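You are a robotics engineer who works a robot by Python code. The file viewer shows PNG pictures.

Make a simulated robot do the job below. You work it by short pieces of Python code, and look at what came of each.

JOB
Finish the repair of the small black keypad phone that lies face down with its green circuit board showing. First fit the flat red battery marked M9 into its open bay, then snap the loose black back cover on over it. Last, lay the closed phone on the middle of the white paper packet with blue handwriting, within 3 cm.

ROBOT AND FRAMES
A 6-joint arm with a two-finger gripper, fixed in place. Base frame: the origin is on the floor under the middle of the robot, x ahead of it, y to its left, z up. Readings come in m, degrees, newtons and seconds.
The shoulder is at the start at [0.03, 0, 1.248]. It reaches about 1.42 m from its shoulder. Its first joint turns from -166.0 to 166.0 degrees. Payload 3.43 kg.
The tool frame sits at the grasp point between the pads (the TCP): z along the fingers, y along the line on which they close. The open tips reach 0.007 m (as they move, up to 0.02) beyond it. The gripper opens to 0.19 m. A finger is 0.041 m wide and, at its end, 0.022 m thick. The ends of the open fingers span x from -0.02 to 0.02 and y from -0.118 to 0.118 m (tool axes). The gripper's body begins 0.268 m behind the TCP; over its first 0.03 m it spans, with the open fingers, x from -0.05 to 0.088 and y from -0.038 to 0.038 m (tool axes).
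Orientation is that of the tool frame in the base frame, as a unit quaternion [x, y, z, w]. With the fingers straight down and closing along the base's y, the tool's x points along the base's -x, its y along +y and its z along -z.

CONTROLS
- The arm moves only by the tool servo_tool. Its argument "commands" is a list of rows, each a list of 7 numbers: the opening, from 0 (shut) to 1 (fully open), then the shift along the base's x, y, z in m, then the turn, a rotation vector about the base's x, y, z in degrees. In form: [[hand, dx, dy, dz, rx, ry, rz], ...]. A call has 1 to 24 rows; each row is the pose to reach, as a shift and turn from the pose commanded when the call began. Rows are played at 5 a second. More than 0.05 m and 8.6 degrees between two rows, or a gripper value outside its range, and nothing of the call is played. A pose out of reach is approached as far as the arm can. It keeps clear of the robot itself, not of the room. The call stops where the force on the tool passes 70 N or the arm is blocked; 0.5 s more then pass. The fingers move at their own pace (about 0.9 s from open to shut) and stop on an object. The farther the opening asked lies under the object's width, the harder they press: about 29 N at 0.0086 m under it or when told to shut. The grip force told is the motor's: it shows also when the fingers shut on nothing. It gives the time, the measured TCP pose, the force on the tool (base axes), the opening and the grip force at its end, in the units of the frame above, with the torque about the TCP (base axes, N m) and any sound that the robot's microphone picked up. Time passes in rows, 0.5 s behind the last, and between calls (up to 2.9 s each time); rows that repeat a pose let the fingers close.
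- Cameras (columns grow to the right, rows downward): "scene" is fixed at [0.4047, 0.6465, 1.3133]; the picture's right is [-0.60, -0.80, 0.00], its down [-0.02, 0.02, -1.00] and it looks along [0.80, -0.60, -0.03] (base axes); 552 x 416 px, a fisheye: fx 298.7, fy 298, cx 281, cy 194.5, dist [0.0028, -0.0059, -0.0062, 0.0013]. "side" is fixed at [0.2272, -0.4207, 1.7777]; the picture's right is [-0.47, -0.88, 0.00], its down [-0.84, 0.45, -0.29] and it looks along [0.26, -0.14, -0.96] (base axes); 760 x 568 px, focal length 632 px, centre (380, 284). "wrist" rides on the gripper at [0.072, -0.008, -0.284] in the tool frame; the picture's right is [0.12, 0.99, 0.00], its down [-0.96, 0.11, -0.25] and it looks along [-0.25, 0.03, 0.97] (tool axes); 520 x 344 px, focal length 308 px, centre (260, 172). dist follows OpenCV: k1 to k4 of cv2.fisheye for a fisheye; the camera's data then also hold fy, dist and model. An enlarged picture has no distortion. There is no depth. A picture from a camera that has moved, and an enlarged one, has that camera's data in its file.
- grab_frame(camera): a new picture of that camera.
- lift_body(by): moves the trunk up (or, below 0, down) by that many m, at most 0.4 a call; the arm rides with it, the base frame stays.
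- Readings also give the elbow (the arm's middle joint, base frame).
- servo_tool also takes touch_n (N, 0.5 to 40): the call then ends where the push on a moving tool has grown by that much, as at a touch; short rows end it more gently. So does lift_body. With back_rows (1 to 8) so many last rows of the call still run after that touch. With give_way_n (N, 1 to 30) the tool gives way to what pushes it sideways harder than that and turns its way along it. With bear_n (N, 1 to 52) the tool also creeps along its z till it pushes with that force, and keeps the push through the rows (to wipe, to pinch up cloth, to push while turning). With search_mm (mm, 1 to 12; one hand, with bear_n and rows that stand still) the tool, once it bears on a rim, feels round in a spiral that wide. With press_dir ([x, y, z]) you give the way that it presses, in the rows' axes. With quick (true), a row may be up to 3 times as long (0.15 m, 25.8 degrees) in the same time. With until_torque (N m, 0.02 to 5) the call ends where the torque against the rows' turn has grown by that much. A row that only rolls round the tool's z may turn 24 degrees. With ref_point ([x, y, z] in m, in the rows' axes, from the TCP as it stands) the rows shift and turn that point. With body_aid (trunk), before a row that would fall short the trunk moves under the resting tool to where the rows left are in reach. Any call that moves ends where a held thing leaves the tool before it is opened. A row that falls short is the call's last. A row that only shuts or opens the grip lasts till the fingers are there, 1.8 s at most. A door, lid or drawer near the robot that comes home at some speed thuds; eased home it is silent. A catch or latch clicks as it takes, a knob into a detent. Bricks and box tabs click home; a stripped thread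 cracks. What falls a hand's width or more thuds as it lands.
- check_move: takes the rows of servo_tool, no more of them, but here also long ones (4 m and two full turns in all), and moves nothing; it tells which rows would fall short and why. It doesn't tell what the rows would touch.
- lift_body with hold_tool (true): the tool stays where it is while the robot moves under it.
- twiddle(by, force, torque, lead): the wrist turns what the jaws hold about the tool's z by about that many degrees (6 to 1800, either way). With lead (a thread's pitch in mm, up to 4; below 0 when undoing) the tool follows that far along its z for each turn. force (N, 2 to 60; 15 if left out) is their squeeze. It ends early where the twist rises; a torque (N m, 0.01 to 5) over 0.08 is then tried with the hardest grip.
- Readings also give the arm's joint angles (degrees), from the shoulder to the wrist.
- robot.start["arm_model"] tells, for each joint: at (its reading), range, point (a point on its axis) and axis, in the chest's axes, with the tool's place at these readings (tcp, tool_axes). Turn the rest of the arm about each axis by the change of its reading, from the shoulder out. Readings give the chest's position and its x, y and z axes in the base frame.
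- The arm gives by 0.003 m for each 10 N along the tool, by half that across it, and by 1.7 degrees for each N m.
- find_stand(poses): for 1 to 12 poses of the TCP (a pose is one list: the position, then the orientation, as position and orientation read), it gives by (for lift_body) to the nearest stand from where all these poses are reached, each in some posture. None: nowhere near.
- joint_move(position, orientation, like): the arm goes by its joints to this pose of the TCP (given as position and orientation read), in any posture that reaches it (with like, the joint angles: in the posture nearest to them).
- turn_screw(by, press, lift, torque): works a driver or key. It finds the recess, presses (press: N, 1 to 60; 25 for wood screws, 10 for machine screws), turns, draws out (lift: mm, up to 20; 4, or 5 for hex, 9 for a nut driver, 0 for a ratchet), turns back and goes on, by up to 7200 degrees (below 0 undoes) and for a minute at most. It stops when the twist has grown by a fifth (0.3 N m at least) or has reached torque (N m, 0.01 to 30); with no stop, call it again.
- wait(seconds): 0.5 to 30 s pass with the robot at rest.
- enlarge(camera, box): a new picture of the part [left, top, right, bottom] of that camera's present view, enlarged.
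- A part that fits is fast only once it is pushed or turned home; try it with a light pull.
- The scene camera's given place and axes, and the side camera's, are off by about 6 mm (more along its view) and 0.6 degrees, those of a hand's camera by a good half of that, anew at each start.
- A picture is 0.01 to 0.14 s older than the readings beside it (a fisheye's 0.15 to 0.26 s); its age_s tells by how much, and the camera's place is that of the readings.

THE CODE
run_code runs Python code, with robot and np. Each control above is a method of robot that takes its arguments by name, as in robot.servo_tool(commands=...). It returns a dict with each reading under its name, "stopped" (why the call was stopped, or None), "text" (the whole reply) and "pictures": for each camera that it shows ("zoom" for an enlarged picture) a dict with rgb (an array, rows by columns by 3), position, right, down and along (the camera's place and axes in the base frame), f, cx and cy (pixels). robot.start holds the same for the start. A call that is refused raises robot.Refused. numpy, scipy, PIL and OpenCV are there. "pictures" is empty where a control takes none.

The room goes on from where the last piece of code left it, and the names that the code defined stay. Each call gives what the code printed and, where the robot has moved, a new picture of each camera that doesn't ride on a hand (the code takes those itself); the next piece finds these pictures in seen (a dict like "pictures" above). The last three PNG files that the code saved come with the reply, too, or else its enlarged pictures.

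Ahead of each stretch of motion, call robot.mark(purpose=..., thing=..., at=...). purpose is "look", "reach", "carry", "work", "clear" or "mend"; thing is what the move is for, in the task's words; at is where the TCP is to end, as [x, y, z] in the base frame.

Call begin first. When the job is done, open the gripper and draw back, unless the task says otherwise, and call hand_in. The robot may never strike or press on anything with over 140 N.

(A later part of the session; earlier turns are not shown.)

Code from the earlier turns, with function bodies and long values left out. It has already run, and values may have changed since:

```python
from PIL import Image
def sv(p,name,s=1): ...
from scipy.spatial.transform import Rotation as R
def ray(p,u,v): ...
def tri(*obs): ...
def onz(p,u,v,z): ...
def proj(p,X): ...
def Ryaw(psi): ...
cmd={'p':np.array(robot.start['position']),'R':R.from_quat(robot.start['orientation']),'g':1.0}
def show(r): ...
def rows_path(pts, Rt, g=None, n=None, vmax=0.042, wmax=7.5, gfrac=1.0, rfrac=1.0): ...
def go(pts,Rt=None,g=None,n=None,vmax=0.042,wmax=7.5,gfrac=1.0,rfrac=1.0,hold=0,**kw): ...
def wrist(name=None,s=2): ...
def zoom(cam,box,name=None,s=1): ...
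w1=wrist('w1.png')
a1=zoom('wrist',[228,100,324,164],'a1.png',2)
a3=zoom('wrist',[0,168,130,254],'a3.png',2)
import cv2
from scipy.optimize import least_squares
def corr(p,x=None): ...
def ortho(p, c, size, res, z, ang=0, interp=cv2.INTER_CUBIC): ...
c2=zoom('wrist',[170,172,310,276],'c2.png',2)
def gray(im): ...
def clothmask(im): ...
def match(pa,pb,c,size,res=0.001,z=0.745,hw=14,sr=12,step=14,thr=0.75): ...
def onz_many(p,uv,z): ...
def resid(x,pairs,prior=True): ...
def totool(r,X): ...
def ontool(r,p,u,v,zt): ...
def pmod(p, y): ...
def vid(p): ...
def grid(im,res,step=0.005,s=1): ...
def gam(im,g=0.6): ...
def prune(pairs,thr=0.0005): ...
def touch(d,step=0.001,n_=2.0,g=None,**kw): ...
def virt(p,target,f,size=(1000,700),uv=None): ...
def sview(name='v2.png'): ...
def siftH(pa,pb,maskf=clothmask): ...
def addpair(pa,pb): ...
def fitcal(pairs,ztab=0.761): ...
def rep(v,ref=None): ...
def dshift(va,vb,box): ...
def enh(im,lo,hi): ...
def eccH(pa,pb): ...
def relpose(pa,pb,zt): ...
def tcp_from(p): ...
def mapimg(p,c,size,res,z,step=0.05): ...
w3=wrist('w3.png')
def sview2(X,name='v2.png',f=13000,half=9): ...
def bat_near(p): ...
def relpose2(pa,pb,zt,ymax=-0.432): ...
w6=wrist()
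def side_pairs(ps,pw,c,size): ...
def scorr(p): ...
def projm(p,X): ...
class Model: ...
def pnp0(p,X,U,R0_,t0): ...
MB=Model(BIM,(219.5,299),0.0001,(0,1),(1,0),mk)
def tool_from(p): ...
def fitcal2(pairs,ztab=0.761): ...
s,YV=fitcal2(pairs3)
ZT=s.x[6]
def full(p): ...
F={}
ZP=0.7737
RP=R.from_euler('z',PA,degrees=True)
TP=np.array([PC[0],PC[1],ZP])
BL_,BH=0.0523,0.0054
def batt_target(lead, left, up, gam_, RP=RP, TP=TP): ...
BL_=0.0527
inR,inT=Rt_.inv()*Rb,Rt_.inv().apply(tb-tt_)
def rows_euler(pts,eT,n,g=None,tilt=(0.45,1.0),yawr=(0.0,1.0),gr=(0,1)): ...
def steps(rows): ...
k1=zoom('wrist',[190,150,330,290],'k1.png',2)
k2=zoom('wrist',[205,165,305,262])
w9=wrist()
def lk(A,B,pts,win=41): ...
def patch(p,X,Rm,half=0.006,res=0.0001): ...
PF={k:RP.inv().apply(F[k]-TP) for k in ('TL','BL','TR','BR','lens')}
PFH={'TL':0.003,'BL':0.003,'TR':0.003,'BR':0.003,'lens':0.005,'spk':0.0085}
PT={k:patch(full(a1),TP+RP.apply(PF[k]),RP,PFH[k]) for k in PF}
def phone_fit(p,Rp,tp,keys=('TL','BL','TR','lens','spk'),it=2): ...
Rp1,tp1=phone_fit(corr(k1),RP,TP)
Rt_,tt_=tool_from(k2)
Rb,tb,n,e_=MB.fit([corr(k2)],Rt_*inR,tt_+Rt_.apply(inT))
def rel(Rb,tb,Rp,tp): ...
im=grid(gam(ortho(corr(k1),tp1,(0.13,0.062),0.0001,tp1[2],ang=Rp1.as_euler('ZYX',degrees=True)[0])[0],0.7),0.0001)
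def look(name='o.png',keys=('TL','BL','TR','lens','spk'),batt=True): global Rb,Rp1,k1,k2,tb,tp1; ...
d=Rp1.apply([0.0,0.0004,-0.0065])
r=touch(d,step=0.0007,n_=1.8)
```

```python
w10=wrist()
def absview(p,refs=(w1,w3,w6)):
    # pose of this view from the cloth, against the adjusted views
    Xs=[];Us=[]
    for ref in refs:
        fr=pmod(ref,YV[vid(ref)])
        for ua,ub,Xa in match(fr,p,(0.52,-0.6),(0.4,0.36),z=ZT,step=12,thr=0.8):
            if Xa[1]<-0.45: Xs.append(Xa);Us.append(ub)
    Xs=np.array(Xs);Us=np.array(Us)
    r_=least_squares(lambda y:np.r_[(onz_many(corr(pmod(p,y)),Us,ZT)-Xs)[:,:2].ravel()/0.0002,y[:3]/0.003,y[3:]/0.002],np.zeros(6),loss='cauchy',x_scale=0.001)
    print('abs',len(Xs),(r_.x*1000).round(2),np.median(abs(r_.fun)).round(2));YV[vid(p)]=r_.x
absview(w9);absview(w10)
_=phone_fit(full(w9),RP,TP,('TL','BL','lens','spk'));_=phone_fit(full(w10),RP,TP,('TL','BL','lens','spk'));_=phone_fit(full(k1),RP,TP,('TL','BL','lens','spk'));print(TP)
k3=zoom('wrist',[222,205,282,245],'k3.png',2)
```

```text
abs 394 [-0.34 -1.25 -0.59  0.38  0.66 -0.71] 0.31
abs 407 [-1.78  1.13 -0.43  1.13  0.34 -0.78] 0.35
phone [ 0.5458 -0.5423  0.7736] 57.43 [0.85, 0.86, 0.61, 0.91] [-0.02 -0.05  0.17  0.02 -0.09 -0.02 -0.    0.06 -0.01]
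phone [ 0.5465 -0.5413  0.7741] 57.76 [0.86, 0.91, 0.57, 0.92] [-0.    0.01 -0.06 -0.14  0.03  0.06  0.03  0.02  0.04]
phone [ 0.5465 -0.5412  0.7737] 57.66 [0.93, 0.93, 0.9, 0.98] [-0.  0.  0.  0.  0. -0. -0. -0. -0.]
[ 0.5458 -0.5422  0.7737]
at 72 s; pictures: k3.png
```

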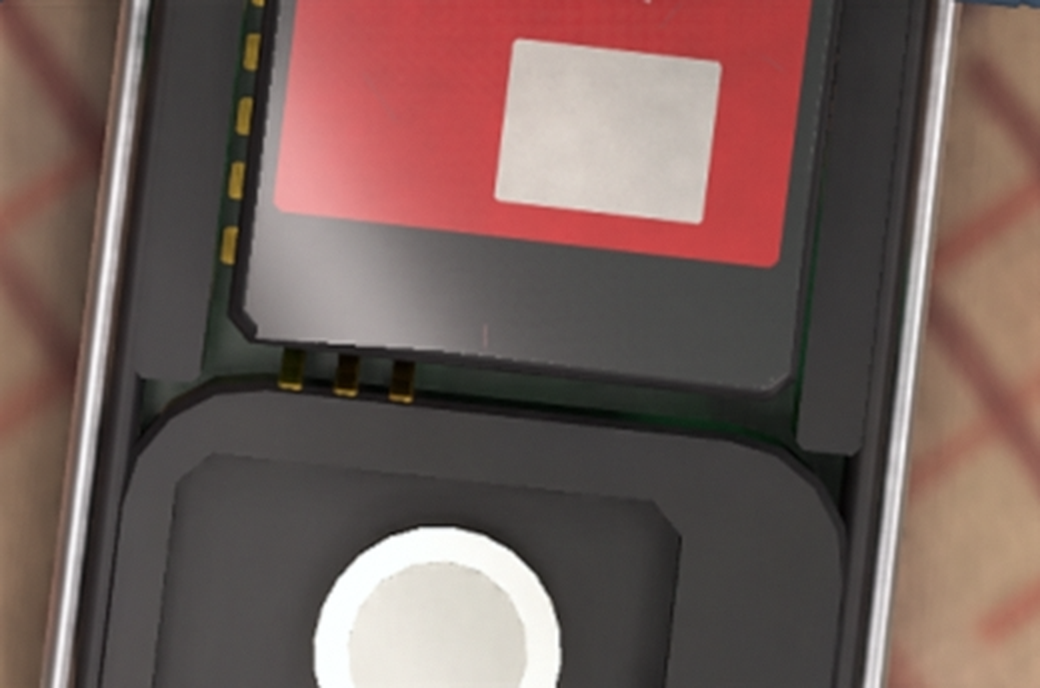

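```python
def tool_for_tail(tail,gam_,Rp,tp,yaw=0):
    Rb_=Rp*R.from_euler('ZY',[yaw,gam_],degrees=True);tb_=tp+Rp.apply(np.array(tail)/1000)-Rb_.apply([-BL_/2,0,-BH])
    Rt=Rb_*inR.inv();return tb_-Rt.apply(inT),Rt
Rt_,tt_=tool_from(k2);inR,inT=Rt_.inv()*Rb,Rt_.inv().apply(tb-tt_)
rows=[]
for u in (0.1,0.3,0.55,0.78,0.93,1.0):
    p_,R_=tool_for_tail([-36.9+1.2*u,0.24-0.34*u,3.3-1.5*u+1.5*np.sin(np.pi*u)],8.88-18.1*u,Rp1,tp1)
    rows.append([cmd['g'],*map(float,p_-tt_),*map(float,(R_*Rt_.inv()).as_rotvec(degrees=True))])
print(np.array(rows).round(4),steps(rows))
r=robot.servo_tool(commands=rows);show(r);cmd['p']=cmd['p']+rows[-1][1:4];cmd['R']=R.from_rotvec(rows[-1][4:],degrees=True)*cmd['R']
look(keys=('TL','BL','lens','spk'))
```

```text
[[ 0.15   -0.0002 -0.0004  0.0003  1.514  -0.9948  0.1026]
 [ 0.15   -0.0007 -0.0013  0.0007  4.5714 -2.9331  0.1016]
 [ 0.15   -0.0013 -0.0023  0.0005  8.3931 -5.3559  0.1002]
 [ 0.15   -0.0018 -0.0033 -0.0006 11.9091 -7.5849  0.0989]
 [ 0.15   -0.0021 -0.0039 -0.0017 14.2022 -9.0386  0.098 ]
 [ 0.15   -0.0023 -0.0042 -0.0022 15.2722 -9.7169  0.0975]] (np.float64(0.0015495481783236768), np.float64(4.524999999999999))
pos [0.5241, -0.5754, 0.7944] ypr [57.9  -0.2  -0.11] F [-0.3, -0.5, 0.5] T [0.0, -0.02, 0.0] w 0.0337 gf 13.4 stopped None
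phone [ 0.5465 -0.5404  0.7744] 57.54 [0.87, 0.87, 0.87, 0.97] [ 0.13 -0.   -0.06 -0.03  0.02  0.06 -0.05 -0.02  0.07]
[68] 0.011 in tool [-0.0303  0.0007  0.0087]
batt ypr in phone [ 0.05 -8.99  0.07] lead bottom [16.19 -0.21 10.37] trail bottom [-35.87  -0.25   2.13]
at 73 s; pictures: scene, side, o.png
```

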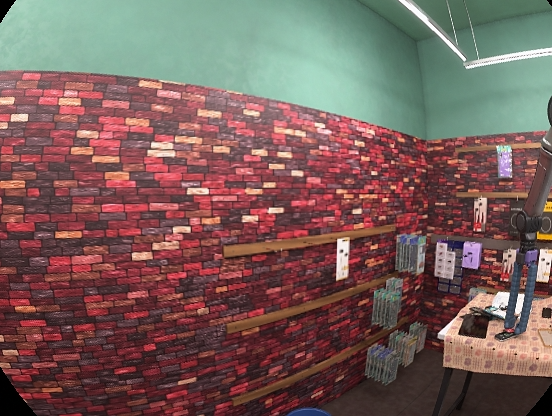

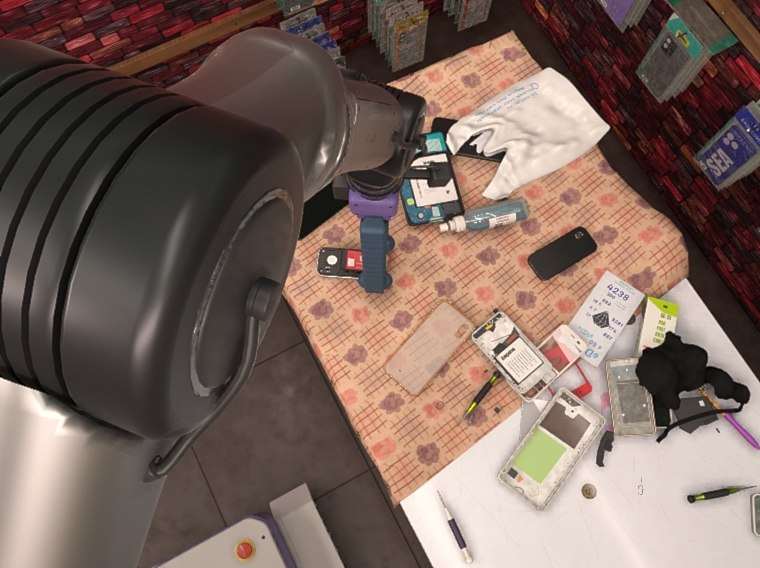

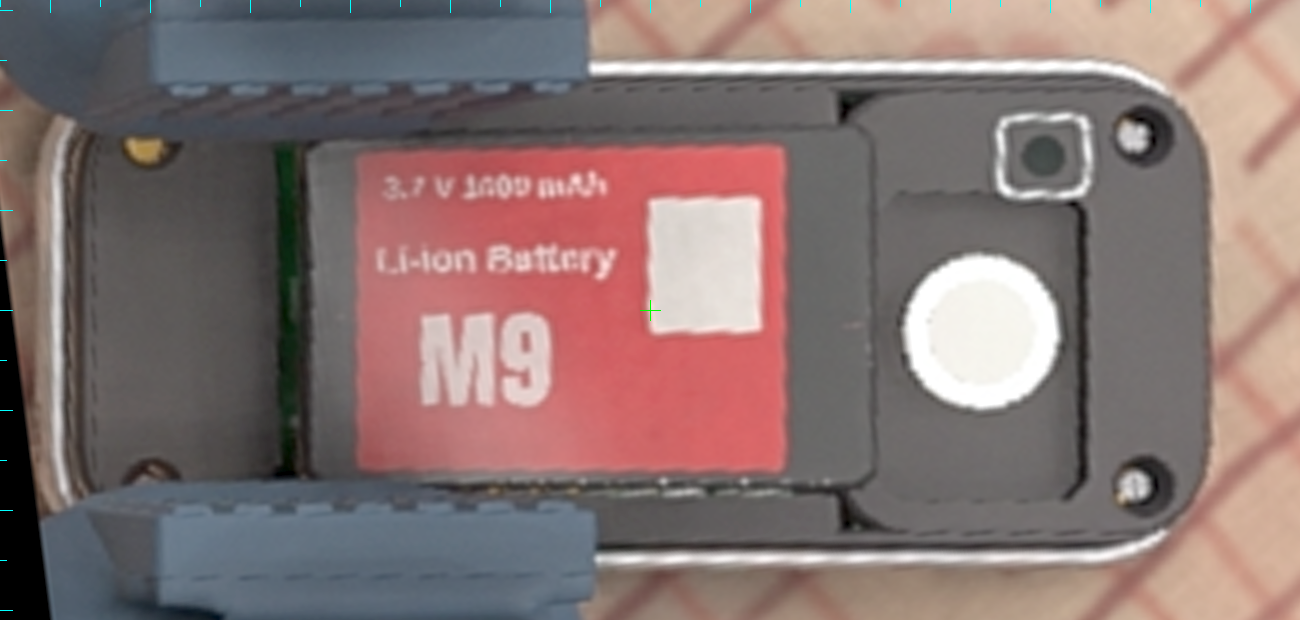

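```python
d=Rp1.apply([0.0002,0.00015,-0.0055])
r=touch(d,step=0.0006,n_=1.5);print(r['stopped'])
look(keys=('TL','BL','lens','spk'))
vv=sview2([0.555,-0.555,0.755],f=11000,half=13)
```

```text
pos [0.525, -0.5748, 0.7923] ypr [57.9  -0.04 -0.16] F [0.5, 0.1, -0.2] T [-0.02, -0.02, 0.0] w 0.0337 gf 12.8 stopped stopped in row 5: the force on the tool changed by as much as was asked; the commanded pose now lies on the row's line, as far along as the tool got
stopped in row 5: the force on the tool changed by as much as was asked; the commanded pose now lies on the row's line, as far along as the tool got
phone [ 0.5457 -0.5411  0.7739] 57.6 [0.85, 0.88, 0.85, 0.97] [ 0.1   0.01 -0.01  0.03 -0.    0.03 -0.06 -0.07  0.02]
[68] 0.01 in tool [-0.0302  0.0007  0.0087]
batt ypr in phone [ 0.   -8.75  0.11] lead bottom [17.01 -0.31  8.4 ] trail bottom [-35.08  -0.31   0.38]
at 75 s; pictures: scene, side, o.png, v2.png
```

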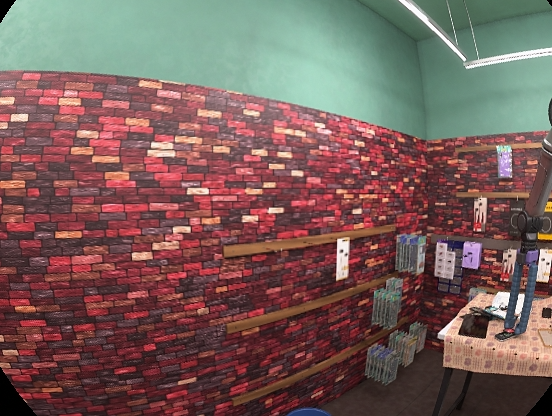

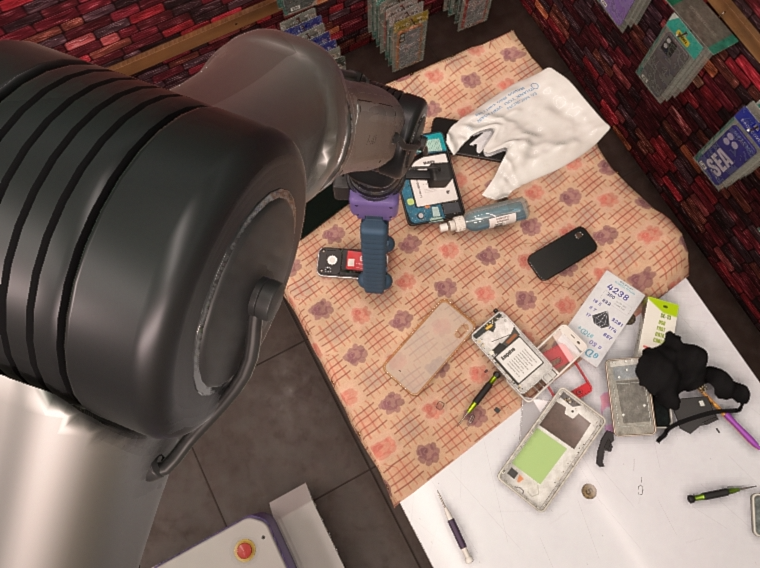

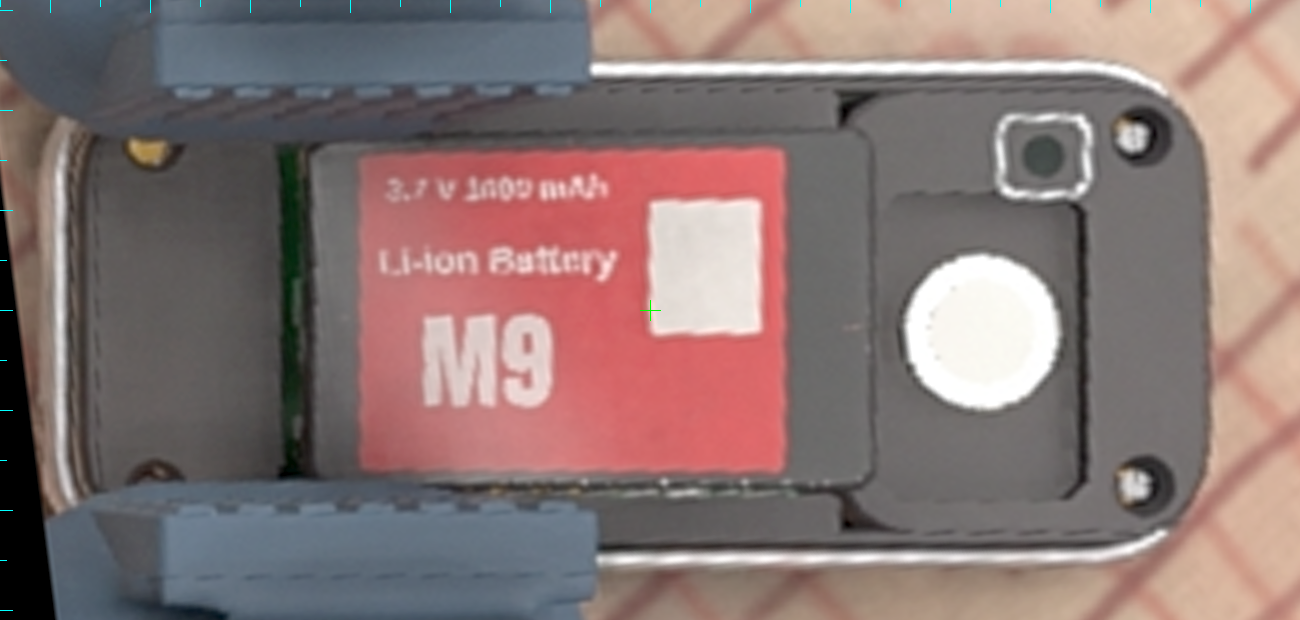

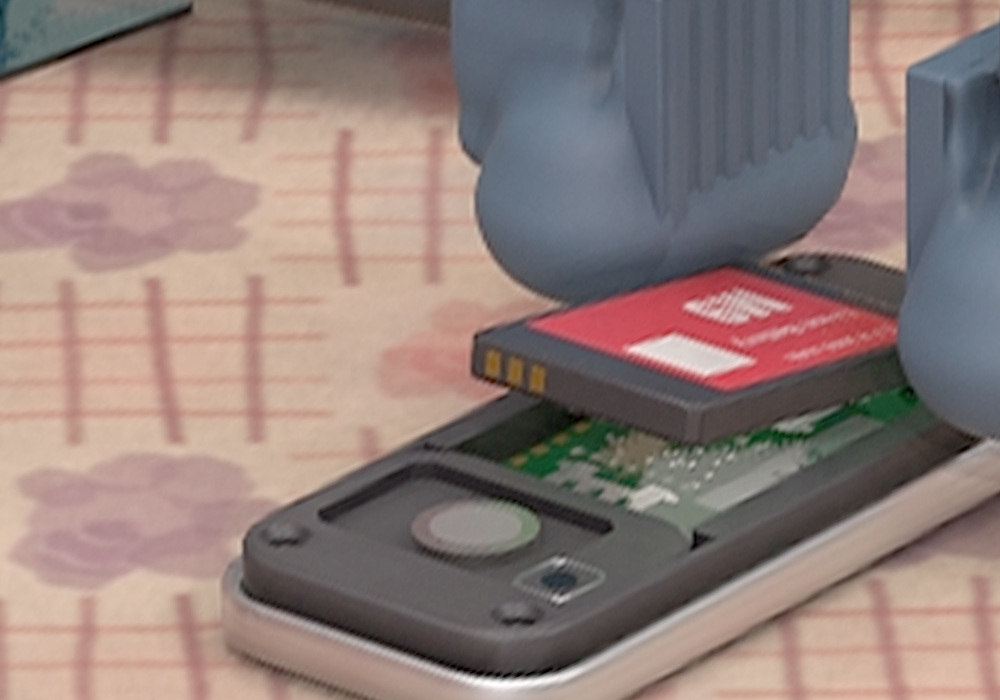

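```python
d=Rp1.apply([-0.0005,0.0002,-0.004])
r=touch(d,step=0.0005,n_=2.5)
look(keys=('TL','BL','lens','spk'))
```

```text
pos [0.5247, -0.5748, 0.7925] ypr [57.9  -0.04 -0.16] F [-0.1, -0.8, 0.2] T [0.01, 0.0, -0.03] w 0.0337 gf 12.9 stopped stopped in row 2: the force on the tool changed by as much as was asked; the commanded pose now lies on the row's line, as far along as the tool got
phone [ 0.5459 -0.5416  0.7737] 57.76 [0.87, 0.9, 0.86, 0.97] [ 0.    0.    0.01 -0.03 -0.01  0.05 -0.01 -0.02  0.  ]
[68] 0.01 in tool [-0.0303  0.0007  0.0087]
batt ypr in phone [-0.16 -8.88  0.1 ] lead bottom [17.22  0.3   8.74] trail bottom [-34.85   0.45   0.6 ]
at 75 s; pictures: scene, side, o.png
```

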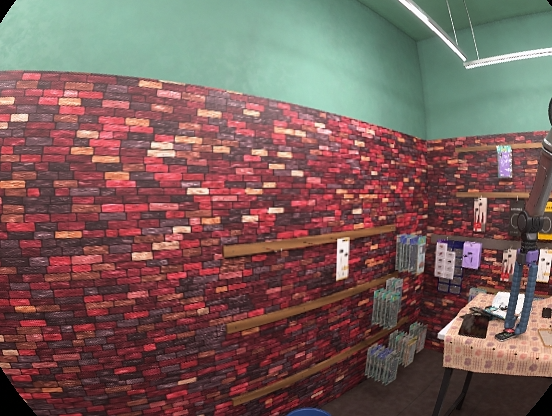

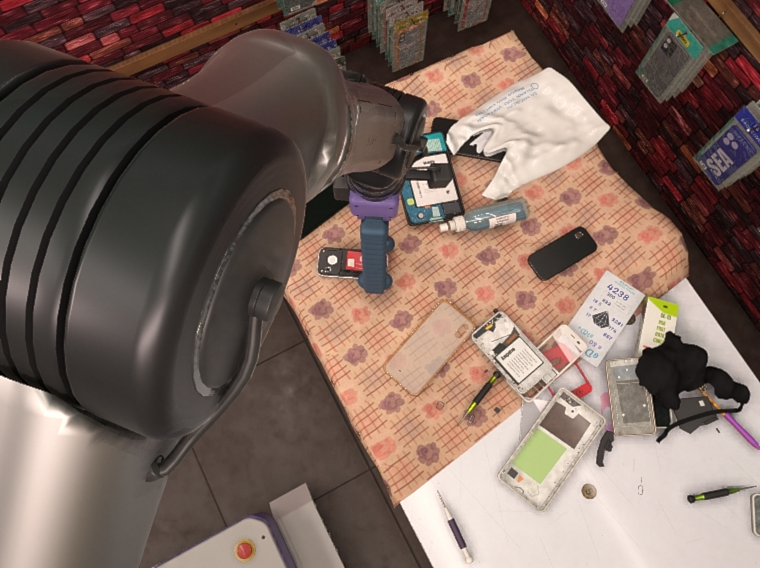

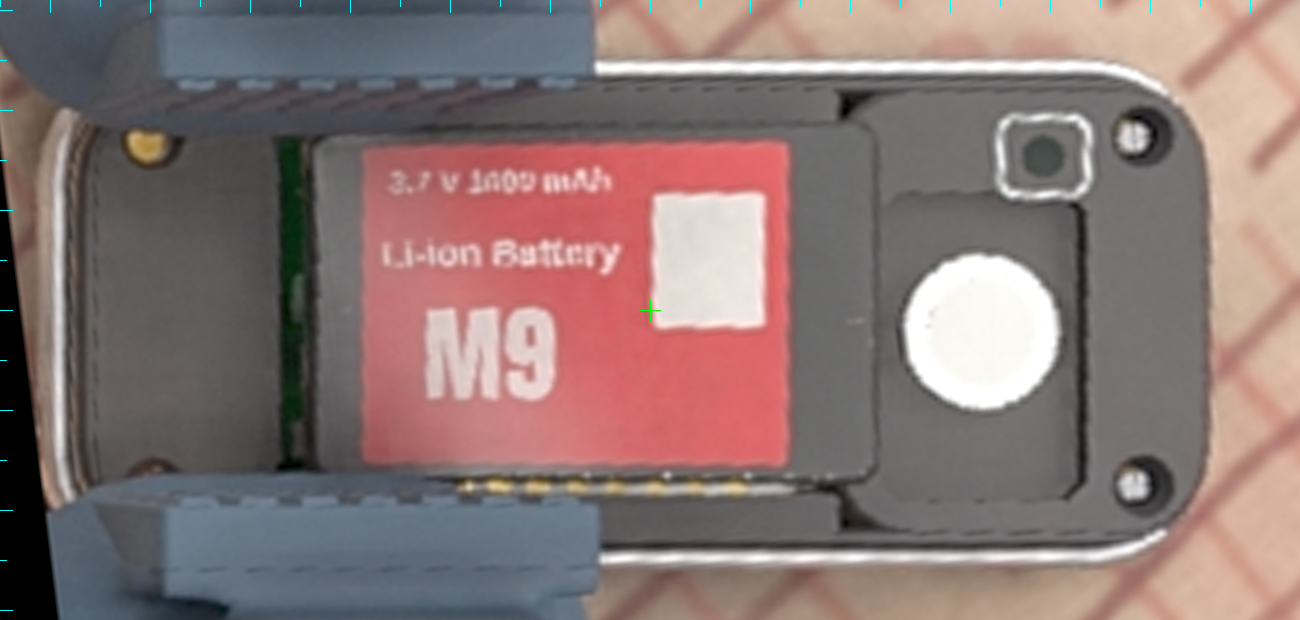

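```python
d=Rp1.apply([-0.0009,-0.0005,0.0002])
r=robot.servo_tool(commands=[[cmd['g'],*map(float,d),0,0,0]]);show(r);cmd['p']=cmd['p']+d
look(keys=('TL','BL','lens','spk'))
```

```text
pos [0.5241, -0.576, 0.792] ypr [57.9  -0.04 -0.16] F [0.1, -0.5, -0.5] T [-0.05, 0.02, 0.0] w 0.0337 gf 12.7 stopped None
phone [ 0.5452 -0.5433  0.7736] 57.55 [0.86, 0.89, 0.86, 0.97] [ 0.02  0.01  0.02 -0.03  0.01  0.13 -0.05 -0.06 -0.01]
[67] 0.01 in tool [-0.0303  0.0007  0.0087]
batt ypr in phone [ 0.12 -8.75  0.21] lead bottom [16.34 -0.4   8.57] trail bottom [-35.74  -0.51   0.55]
at 76 s; pictures: scene, side, o.png
```

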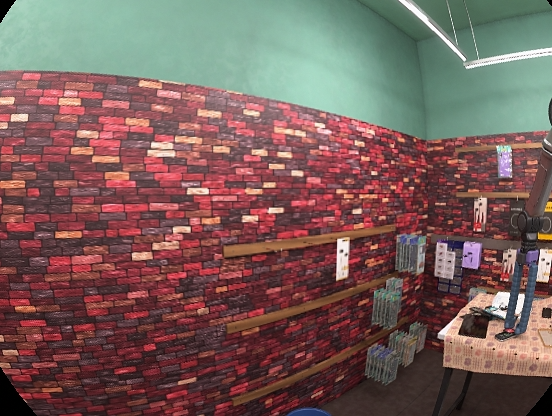

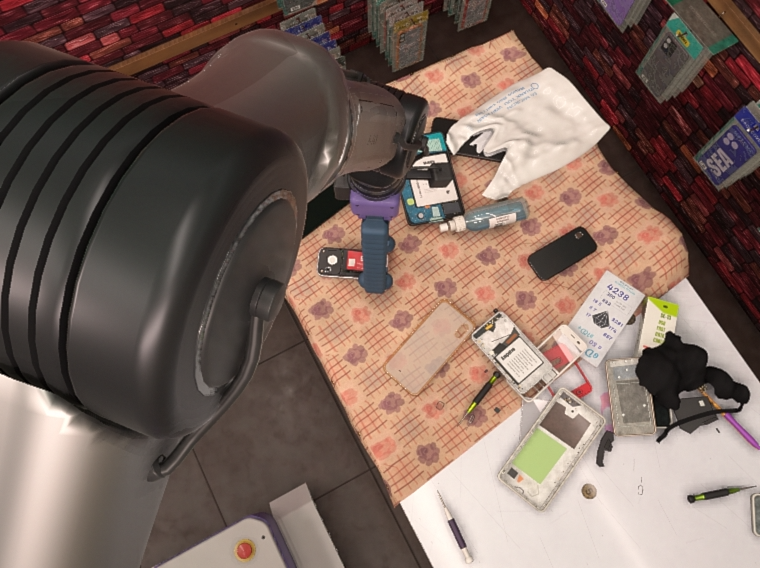

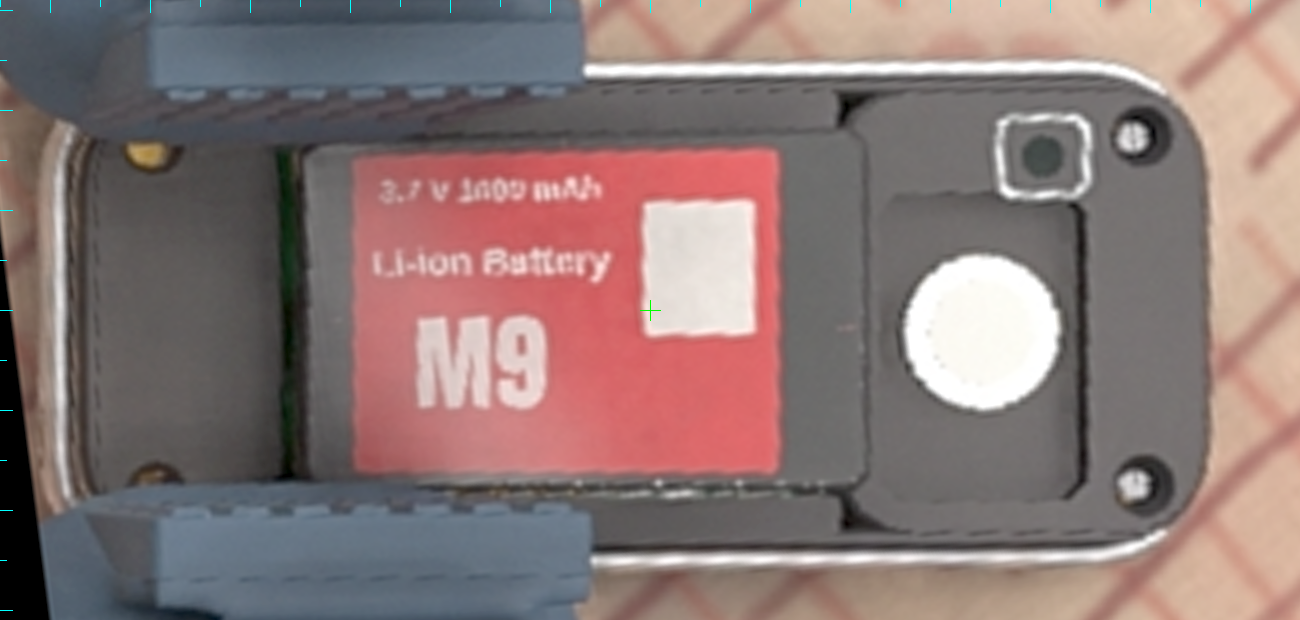

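```python
robot.mark(purpose='clear',thing='red battery M9',at=[0.524,-0.576,0.792])
r=robot.servo_tool(commands=[[0.225,0,0,0,0,0,0],[0.225,0,0,0,0,0,0]]);show(r);cmd['g']=0.225
look(keys=('TL','BL','lens','spk'),batt=False)
Rb,tb,n,e_=MB.fit([corr(k2)],Rp1,tp1+Rp1.apply([-0.010,0,0]),it=4);print(n,e_);rel(Rb,tb,Rp1,tp1)
vv=sview2([0.555,-0.55,0.755],f=11000,half=13)
```

```text
pos [0.5243, -0.5782, 0.7934] ypr [57.9  -0.1  -0.06] F [0.7, -0.3, -0.3] T [0.0, -0.02, 0.02] w 0.0425 gf 0.0 stopped None
phone [ 0.5462 -0.5419  0.7735] 57.48 [0.86, 0.91, 0.85, 0.96] [-0.    0.03  0.    0.01 -0.    0.01  0.   -0.06 -0.02]
[68] 0.01
batt ypr in phone [ 0.25 -3.45  0.31] lead bottom [16.88 -0.16 -3.8 ] trail bottom [-35.72  -0.39  -6.97]
at 77 s; pictures: scene, side, o.png, v2.png
```

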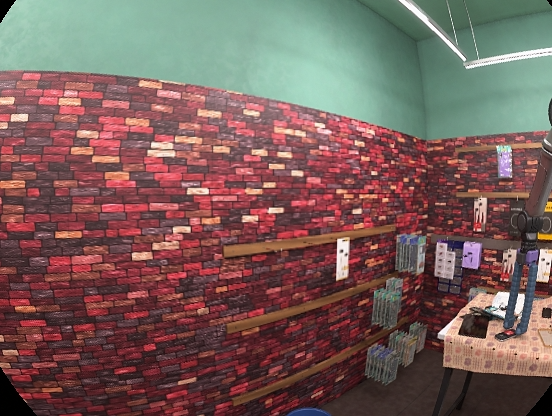

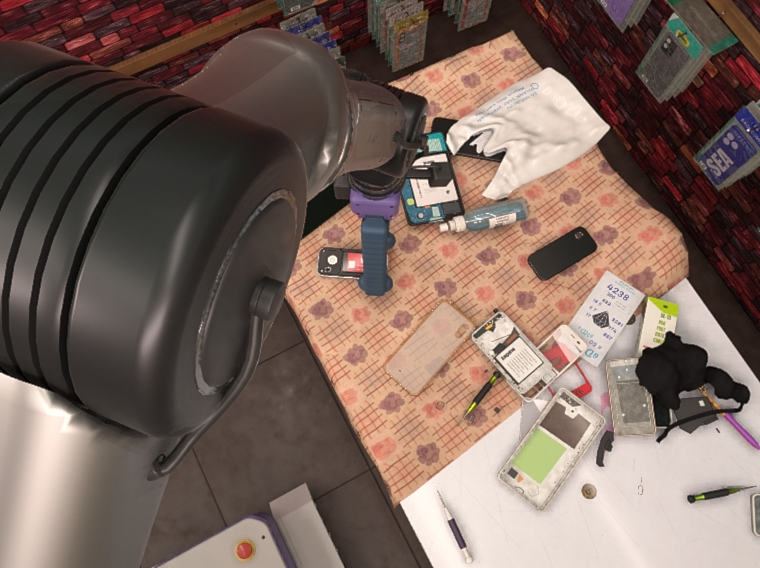

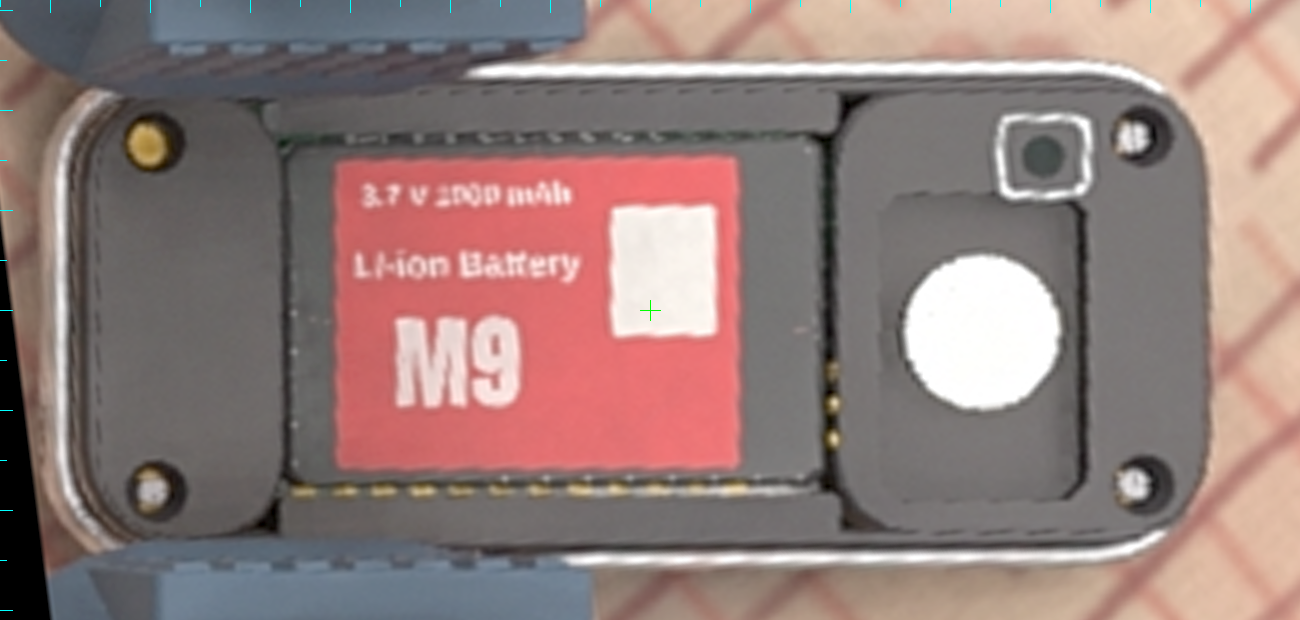

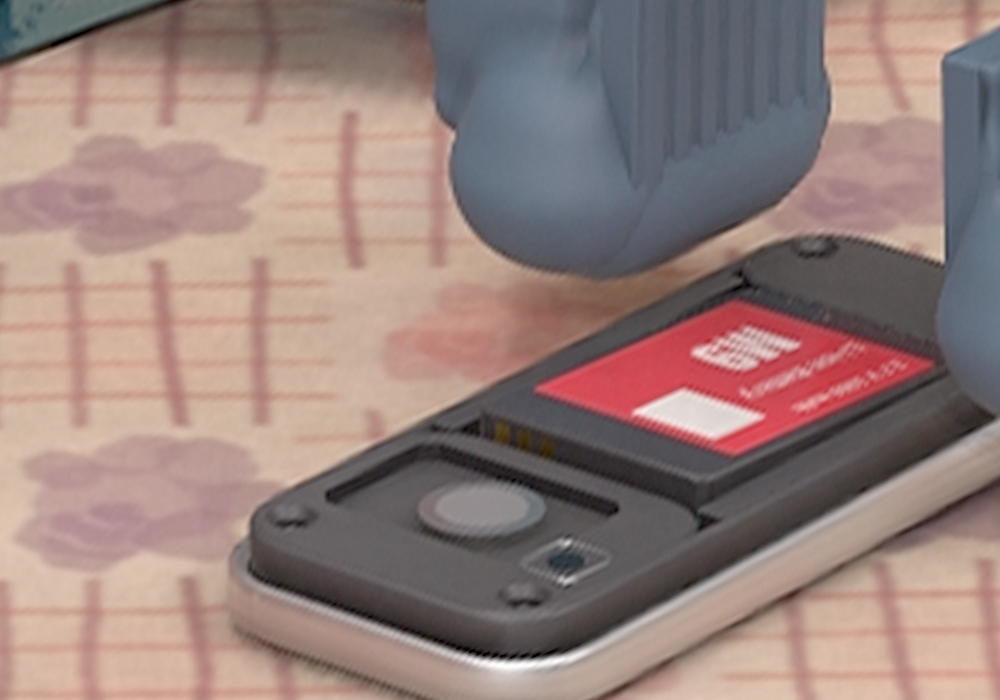

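```python
tgt=tp1+Rp1.apply([-0.0085,0.0205,0]);tgt[2]=0.799
robot.mark(purpose='work',thing='red battery M9',at=[float(tgt[0]),float(tgt[1]),0.793])
cmd['p']=np.array([0.5242,-0.5768,0.7928])
rows,pe,g=rows_path([cmd['p']+[0,0,0.016],tgt+[0,0,0.012],tgt],cmd['R'],0.065,n=7)
for i,row in enumerate(rows): row[0]=[0.225,0.225,0.17,0.11,0.065,0.065,0.065][i]
print((np.array(rows)[:,1:4]*1000).round(1))
r=robot.servo_tool(commands=rows);show(r);cmd['p']=pe;cmd['g']=g
r=touch([0,0,-0.013],step=0.001,n_=10);print(r['text'])
m1=zoom('wrist',[170,120,350,260],'m1.png',2)
vv=sview2([0.555,-0.54,0.755],f=11000,half=13)
```

```text
[[ 0.   0.6  3.2]
 [ 0.   4.4  8.3]
 [ 0.  13.2 12.4]
 [ 0.1 22.8 13.8]
 [ 0.1 32.4 12.6]
 [ 0.1 37.8  9.2]
 [ 0.1 38.8  6.2]]
pos [0.5242, -0.5366, 0.799] ypr [58.05  0.22 -0.4 ] F [0.1, -1.5, 0.7] T [0.02, 0.02, -0.02] w 0.0129 gf 0.1 stopped None
pos [0.5251, -0.5377, 0.7925] ypr [58.    0.18 -0.56] F [-0.7, -0.2, 4.2] T [-0.06, -0.02, 0.0] w 0.0129 gf 0.0 stopped stopped in row 12: the force on the tool changed by as much as was asked; the commanded pose now lies on the row's line, as far along as the tool got
time: 81.5
position: [0.5251, -0.5377, 0.7925]
orientation: [-0.485, 0.875, -0.005, 0.001]
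force: [-0.7, -0.2, 4.2]
ft_torque: [-0.06, -0.02, 0.0]
grip_width: 0.0129
grip_force: 0.0
joint angles: [47.4, 52.1, 0.0, 98.6, -0.1, 28.8, -105.4]
elbow: [0.3527, -0.3521, 1.5621]
joints allow a turn about the tool's z of: [270.0, -60.0]
trunk travel left (down, up): [-0.225, 0.215]
chest position: [-0.0003, -0.0005, 1.2461]
chest axes: [[1.0, 0.0, -0.0006], [0.0, 1.0, 0.0], [0.0006, 0.0, 1.0]]
stopped in row 12: the force on the tool changed by as much as was asked; the commanded pose now lies on the row's line, as far along as the tool got
at 82 s; pictures: scene, side, m1.png, v2.png
```

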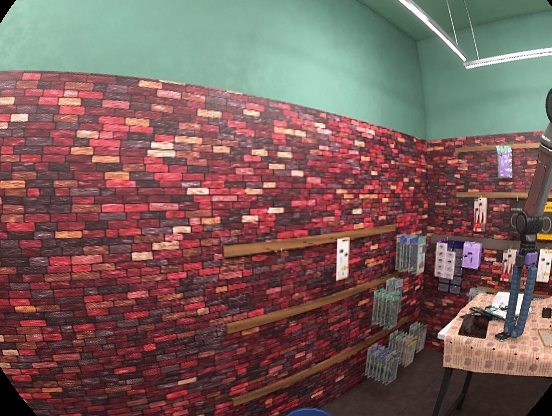

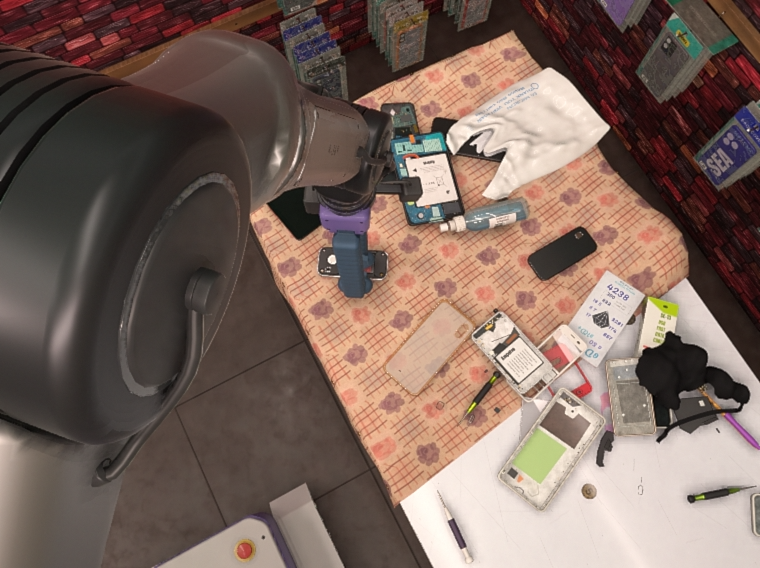

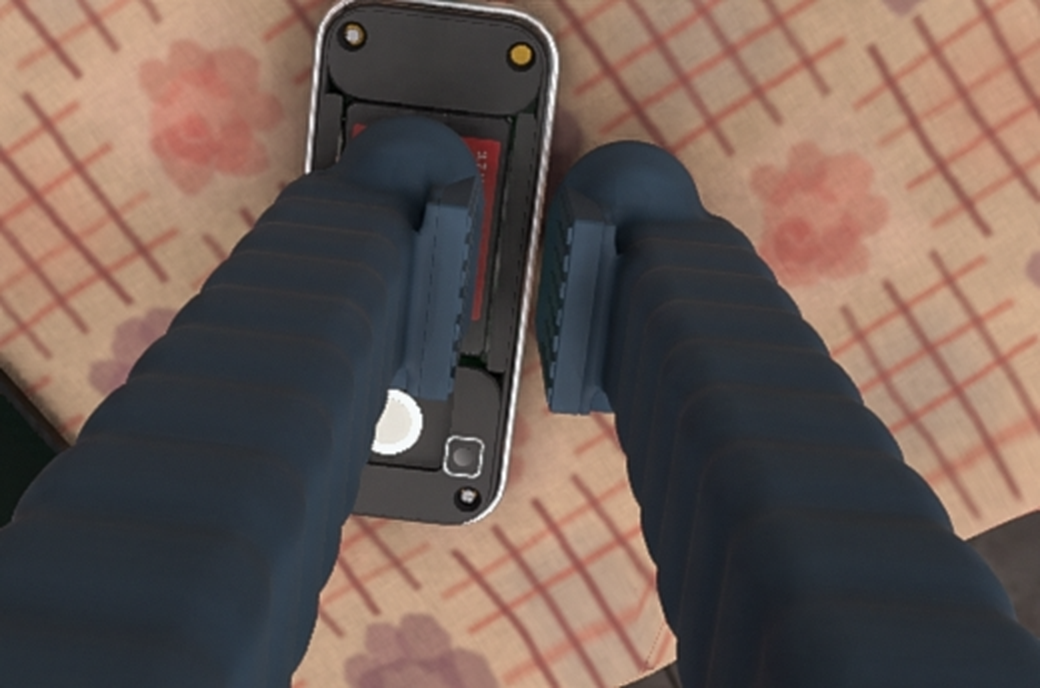

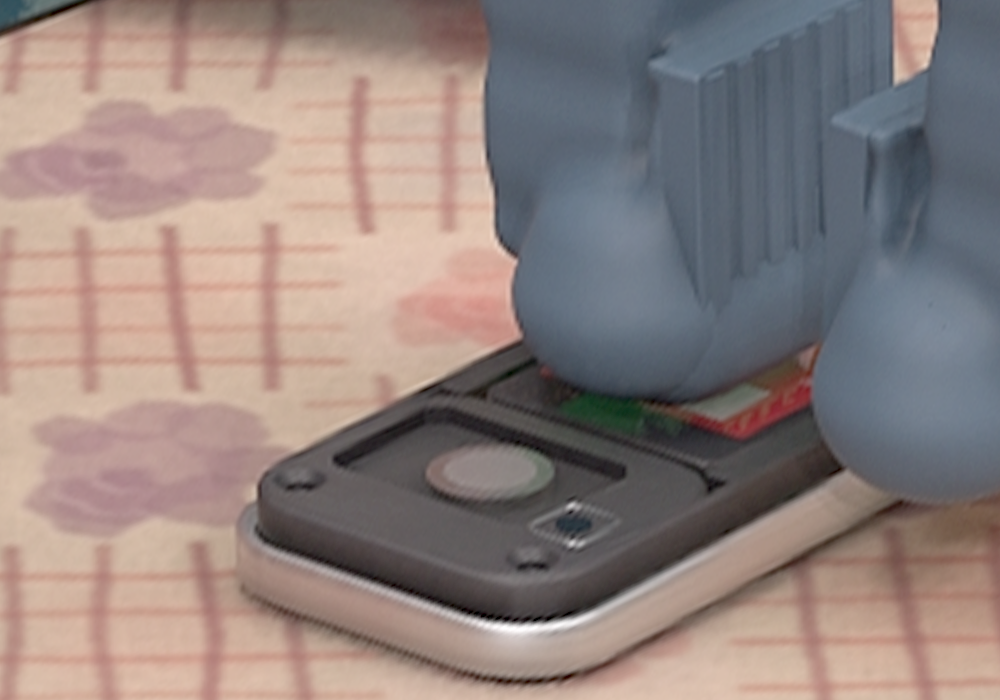

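```python
robot.mark(purpose='clear',thing='red battery M9',at=[0.525,-0.57,0.83])
cmd['p']=np.array([0.5245,-0.5378,0.7912])
r=go([cmd['p']+[0,0,0.025],[0.527,-0.572,0.825]],Ryaw(50),0.33,n=5,rfrac=1.0);print(r['text'])
look(keys=('TL','BL','TR','lens','spk'),batt=False)
Rb,tb,n,e_=MB.fit([corr(k2)],Rp1,tp1+Rp1.apply([-0.010,0,0]),it=4);print(n,e_);rel(Rb,tb,Rp1,tp1)
w11=wrist()
vv=sview2([0.555,-0.54,0.755],f=11000,half=13)
```

```text
pos [0.5265, -0.5716, 0.8255] ypr [50.31  0.1   0.05] F [0.2, 0.0, 0.1] T [0.01, 0.0, -0.01] w 0.0631 gf 0.0 stopped None
time: 82.9
position: [0.5265, -0.5716, 0.8255]
orientation: [-0.425, 0.905, 0.0, -0.001]
force: [0.2, 0.0, 0.1]
ft_torque: [0.01, 0.0, -0.01]
grip_width: 0.0631
grip_force: 0.0
joint angles: [49.1, 51.4, 0.0, 93.7, -0.1, 34.9, -99.3]
elbow: [0.3412, -0.3558, 1.5683]
joints allow a turn about the tool's z of: [270.0, -70.0]
trunk travel left (down, up): [-0.225, 0.215]
chest position: [-0.0002, -0.0006, 1.2461]
chest axes: [[1.0, 0.0, -0.0007], [0.0, 1.0, 0.0001], [0.0007, -0.0001, 1.0]]
phone [ 0.5455 -0.5418  0.7749] 57.79 [0.89, 0.92, 0.85, 0.78, 0.97] [ 0.07  0.1  -0.01 -0.06  0.03  0.02 -0.01  0.01 -0.1  -0.06  0.12]
[67] 0.015
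batt ypr in phone [-0.01 -0.14 -0.14] lead bottom [16.27 -0.27 -6.02] trail bottom [-36.43  -0.26  -6.15]
at 83 s; pictures: scene, side, o.png, v2.png
```

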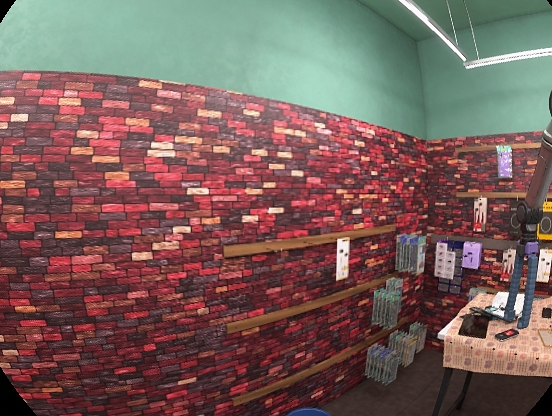

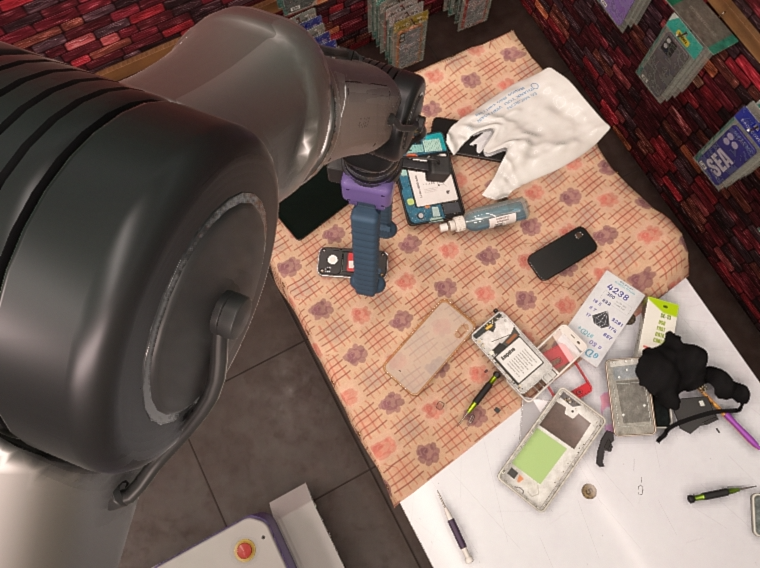

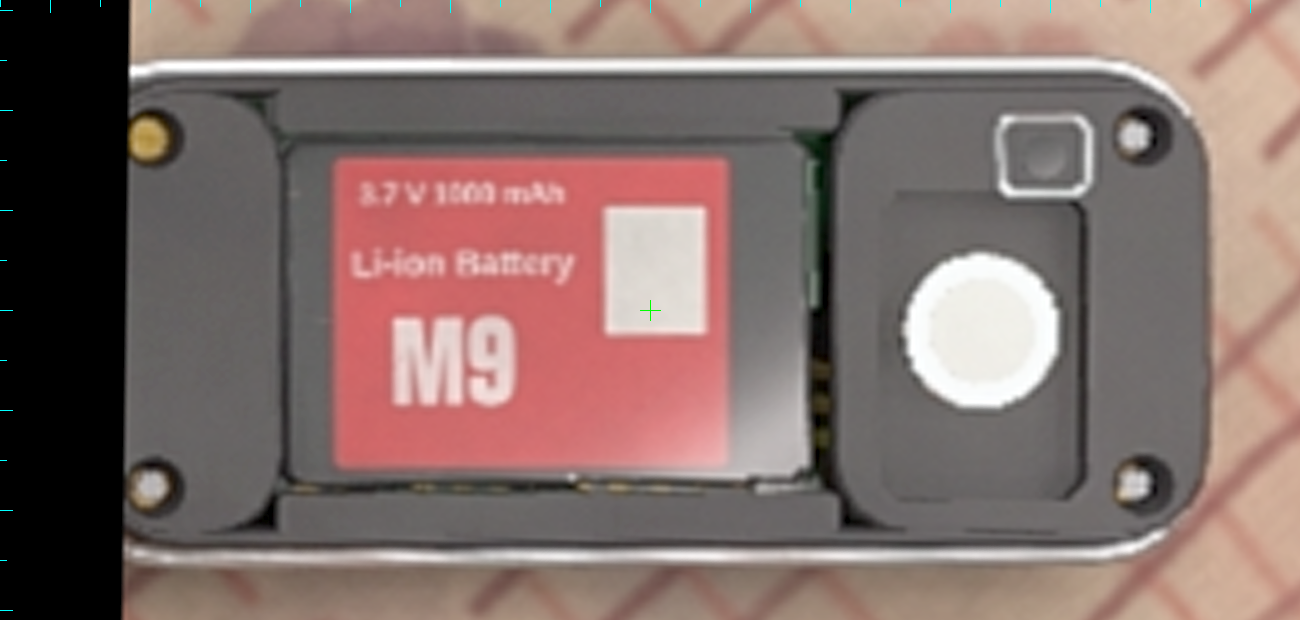

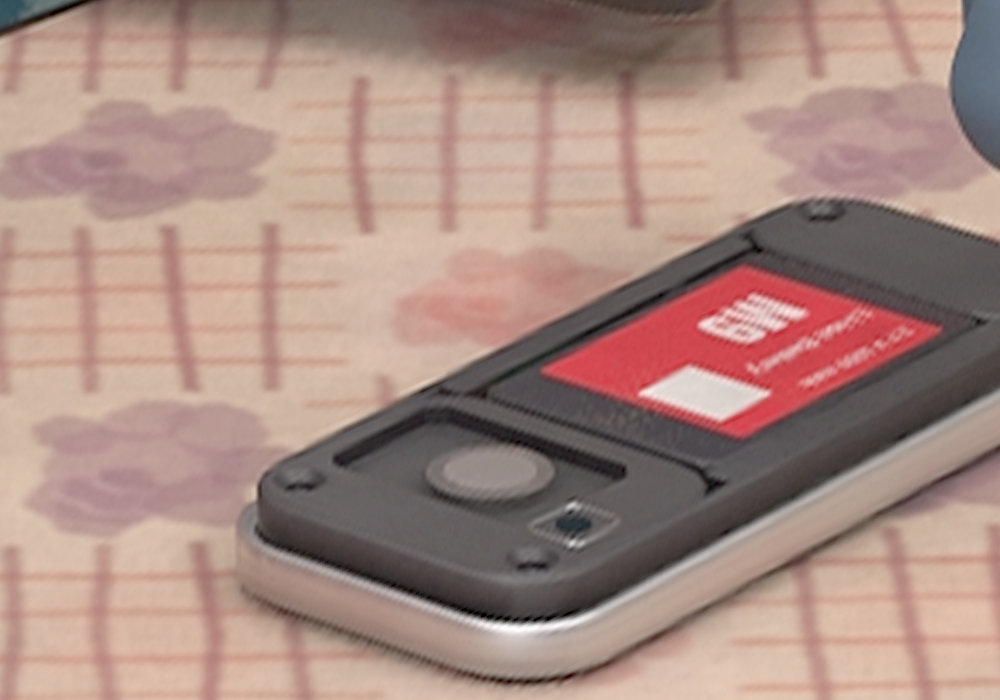

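```python
print('hole',tri((full(c2),572/2,571/2),(full(a3),346/2,583/2)))
ZC=0.769
ims=[grid(gam(ortho(full(p),(0.394,-0.86),(0.066,0.13),0.000125,ZC)[0],0.5),0.000125) for p in (c2,a3)]
zc=zoom('side',[515,215,610,290]);ims.append(grid(gam(ortho(scorr(zc),(0.394,-0.86),(0.066,0.13),0.000125,ZC)[0],0.5),0.000125))
Image.fromarray(np.hstack(ims)).save('o.png')
vv=sview2([0.415,-0.84,0.755],f=20000,half=8)
Image.fromarray(gam(vv['rgb'],0.45)).save('v2.png')
```

```text
hole (array([ 0.4107, -0.903 ,  0.7699]), [0.0, 0.0])
at 83 s; pictures: o.png, v2.png
```

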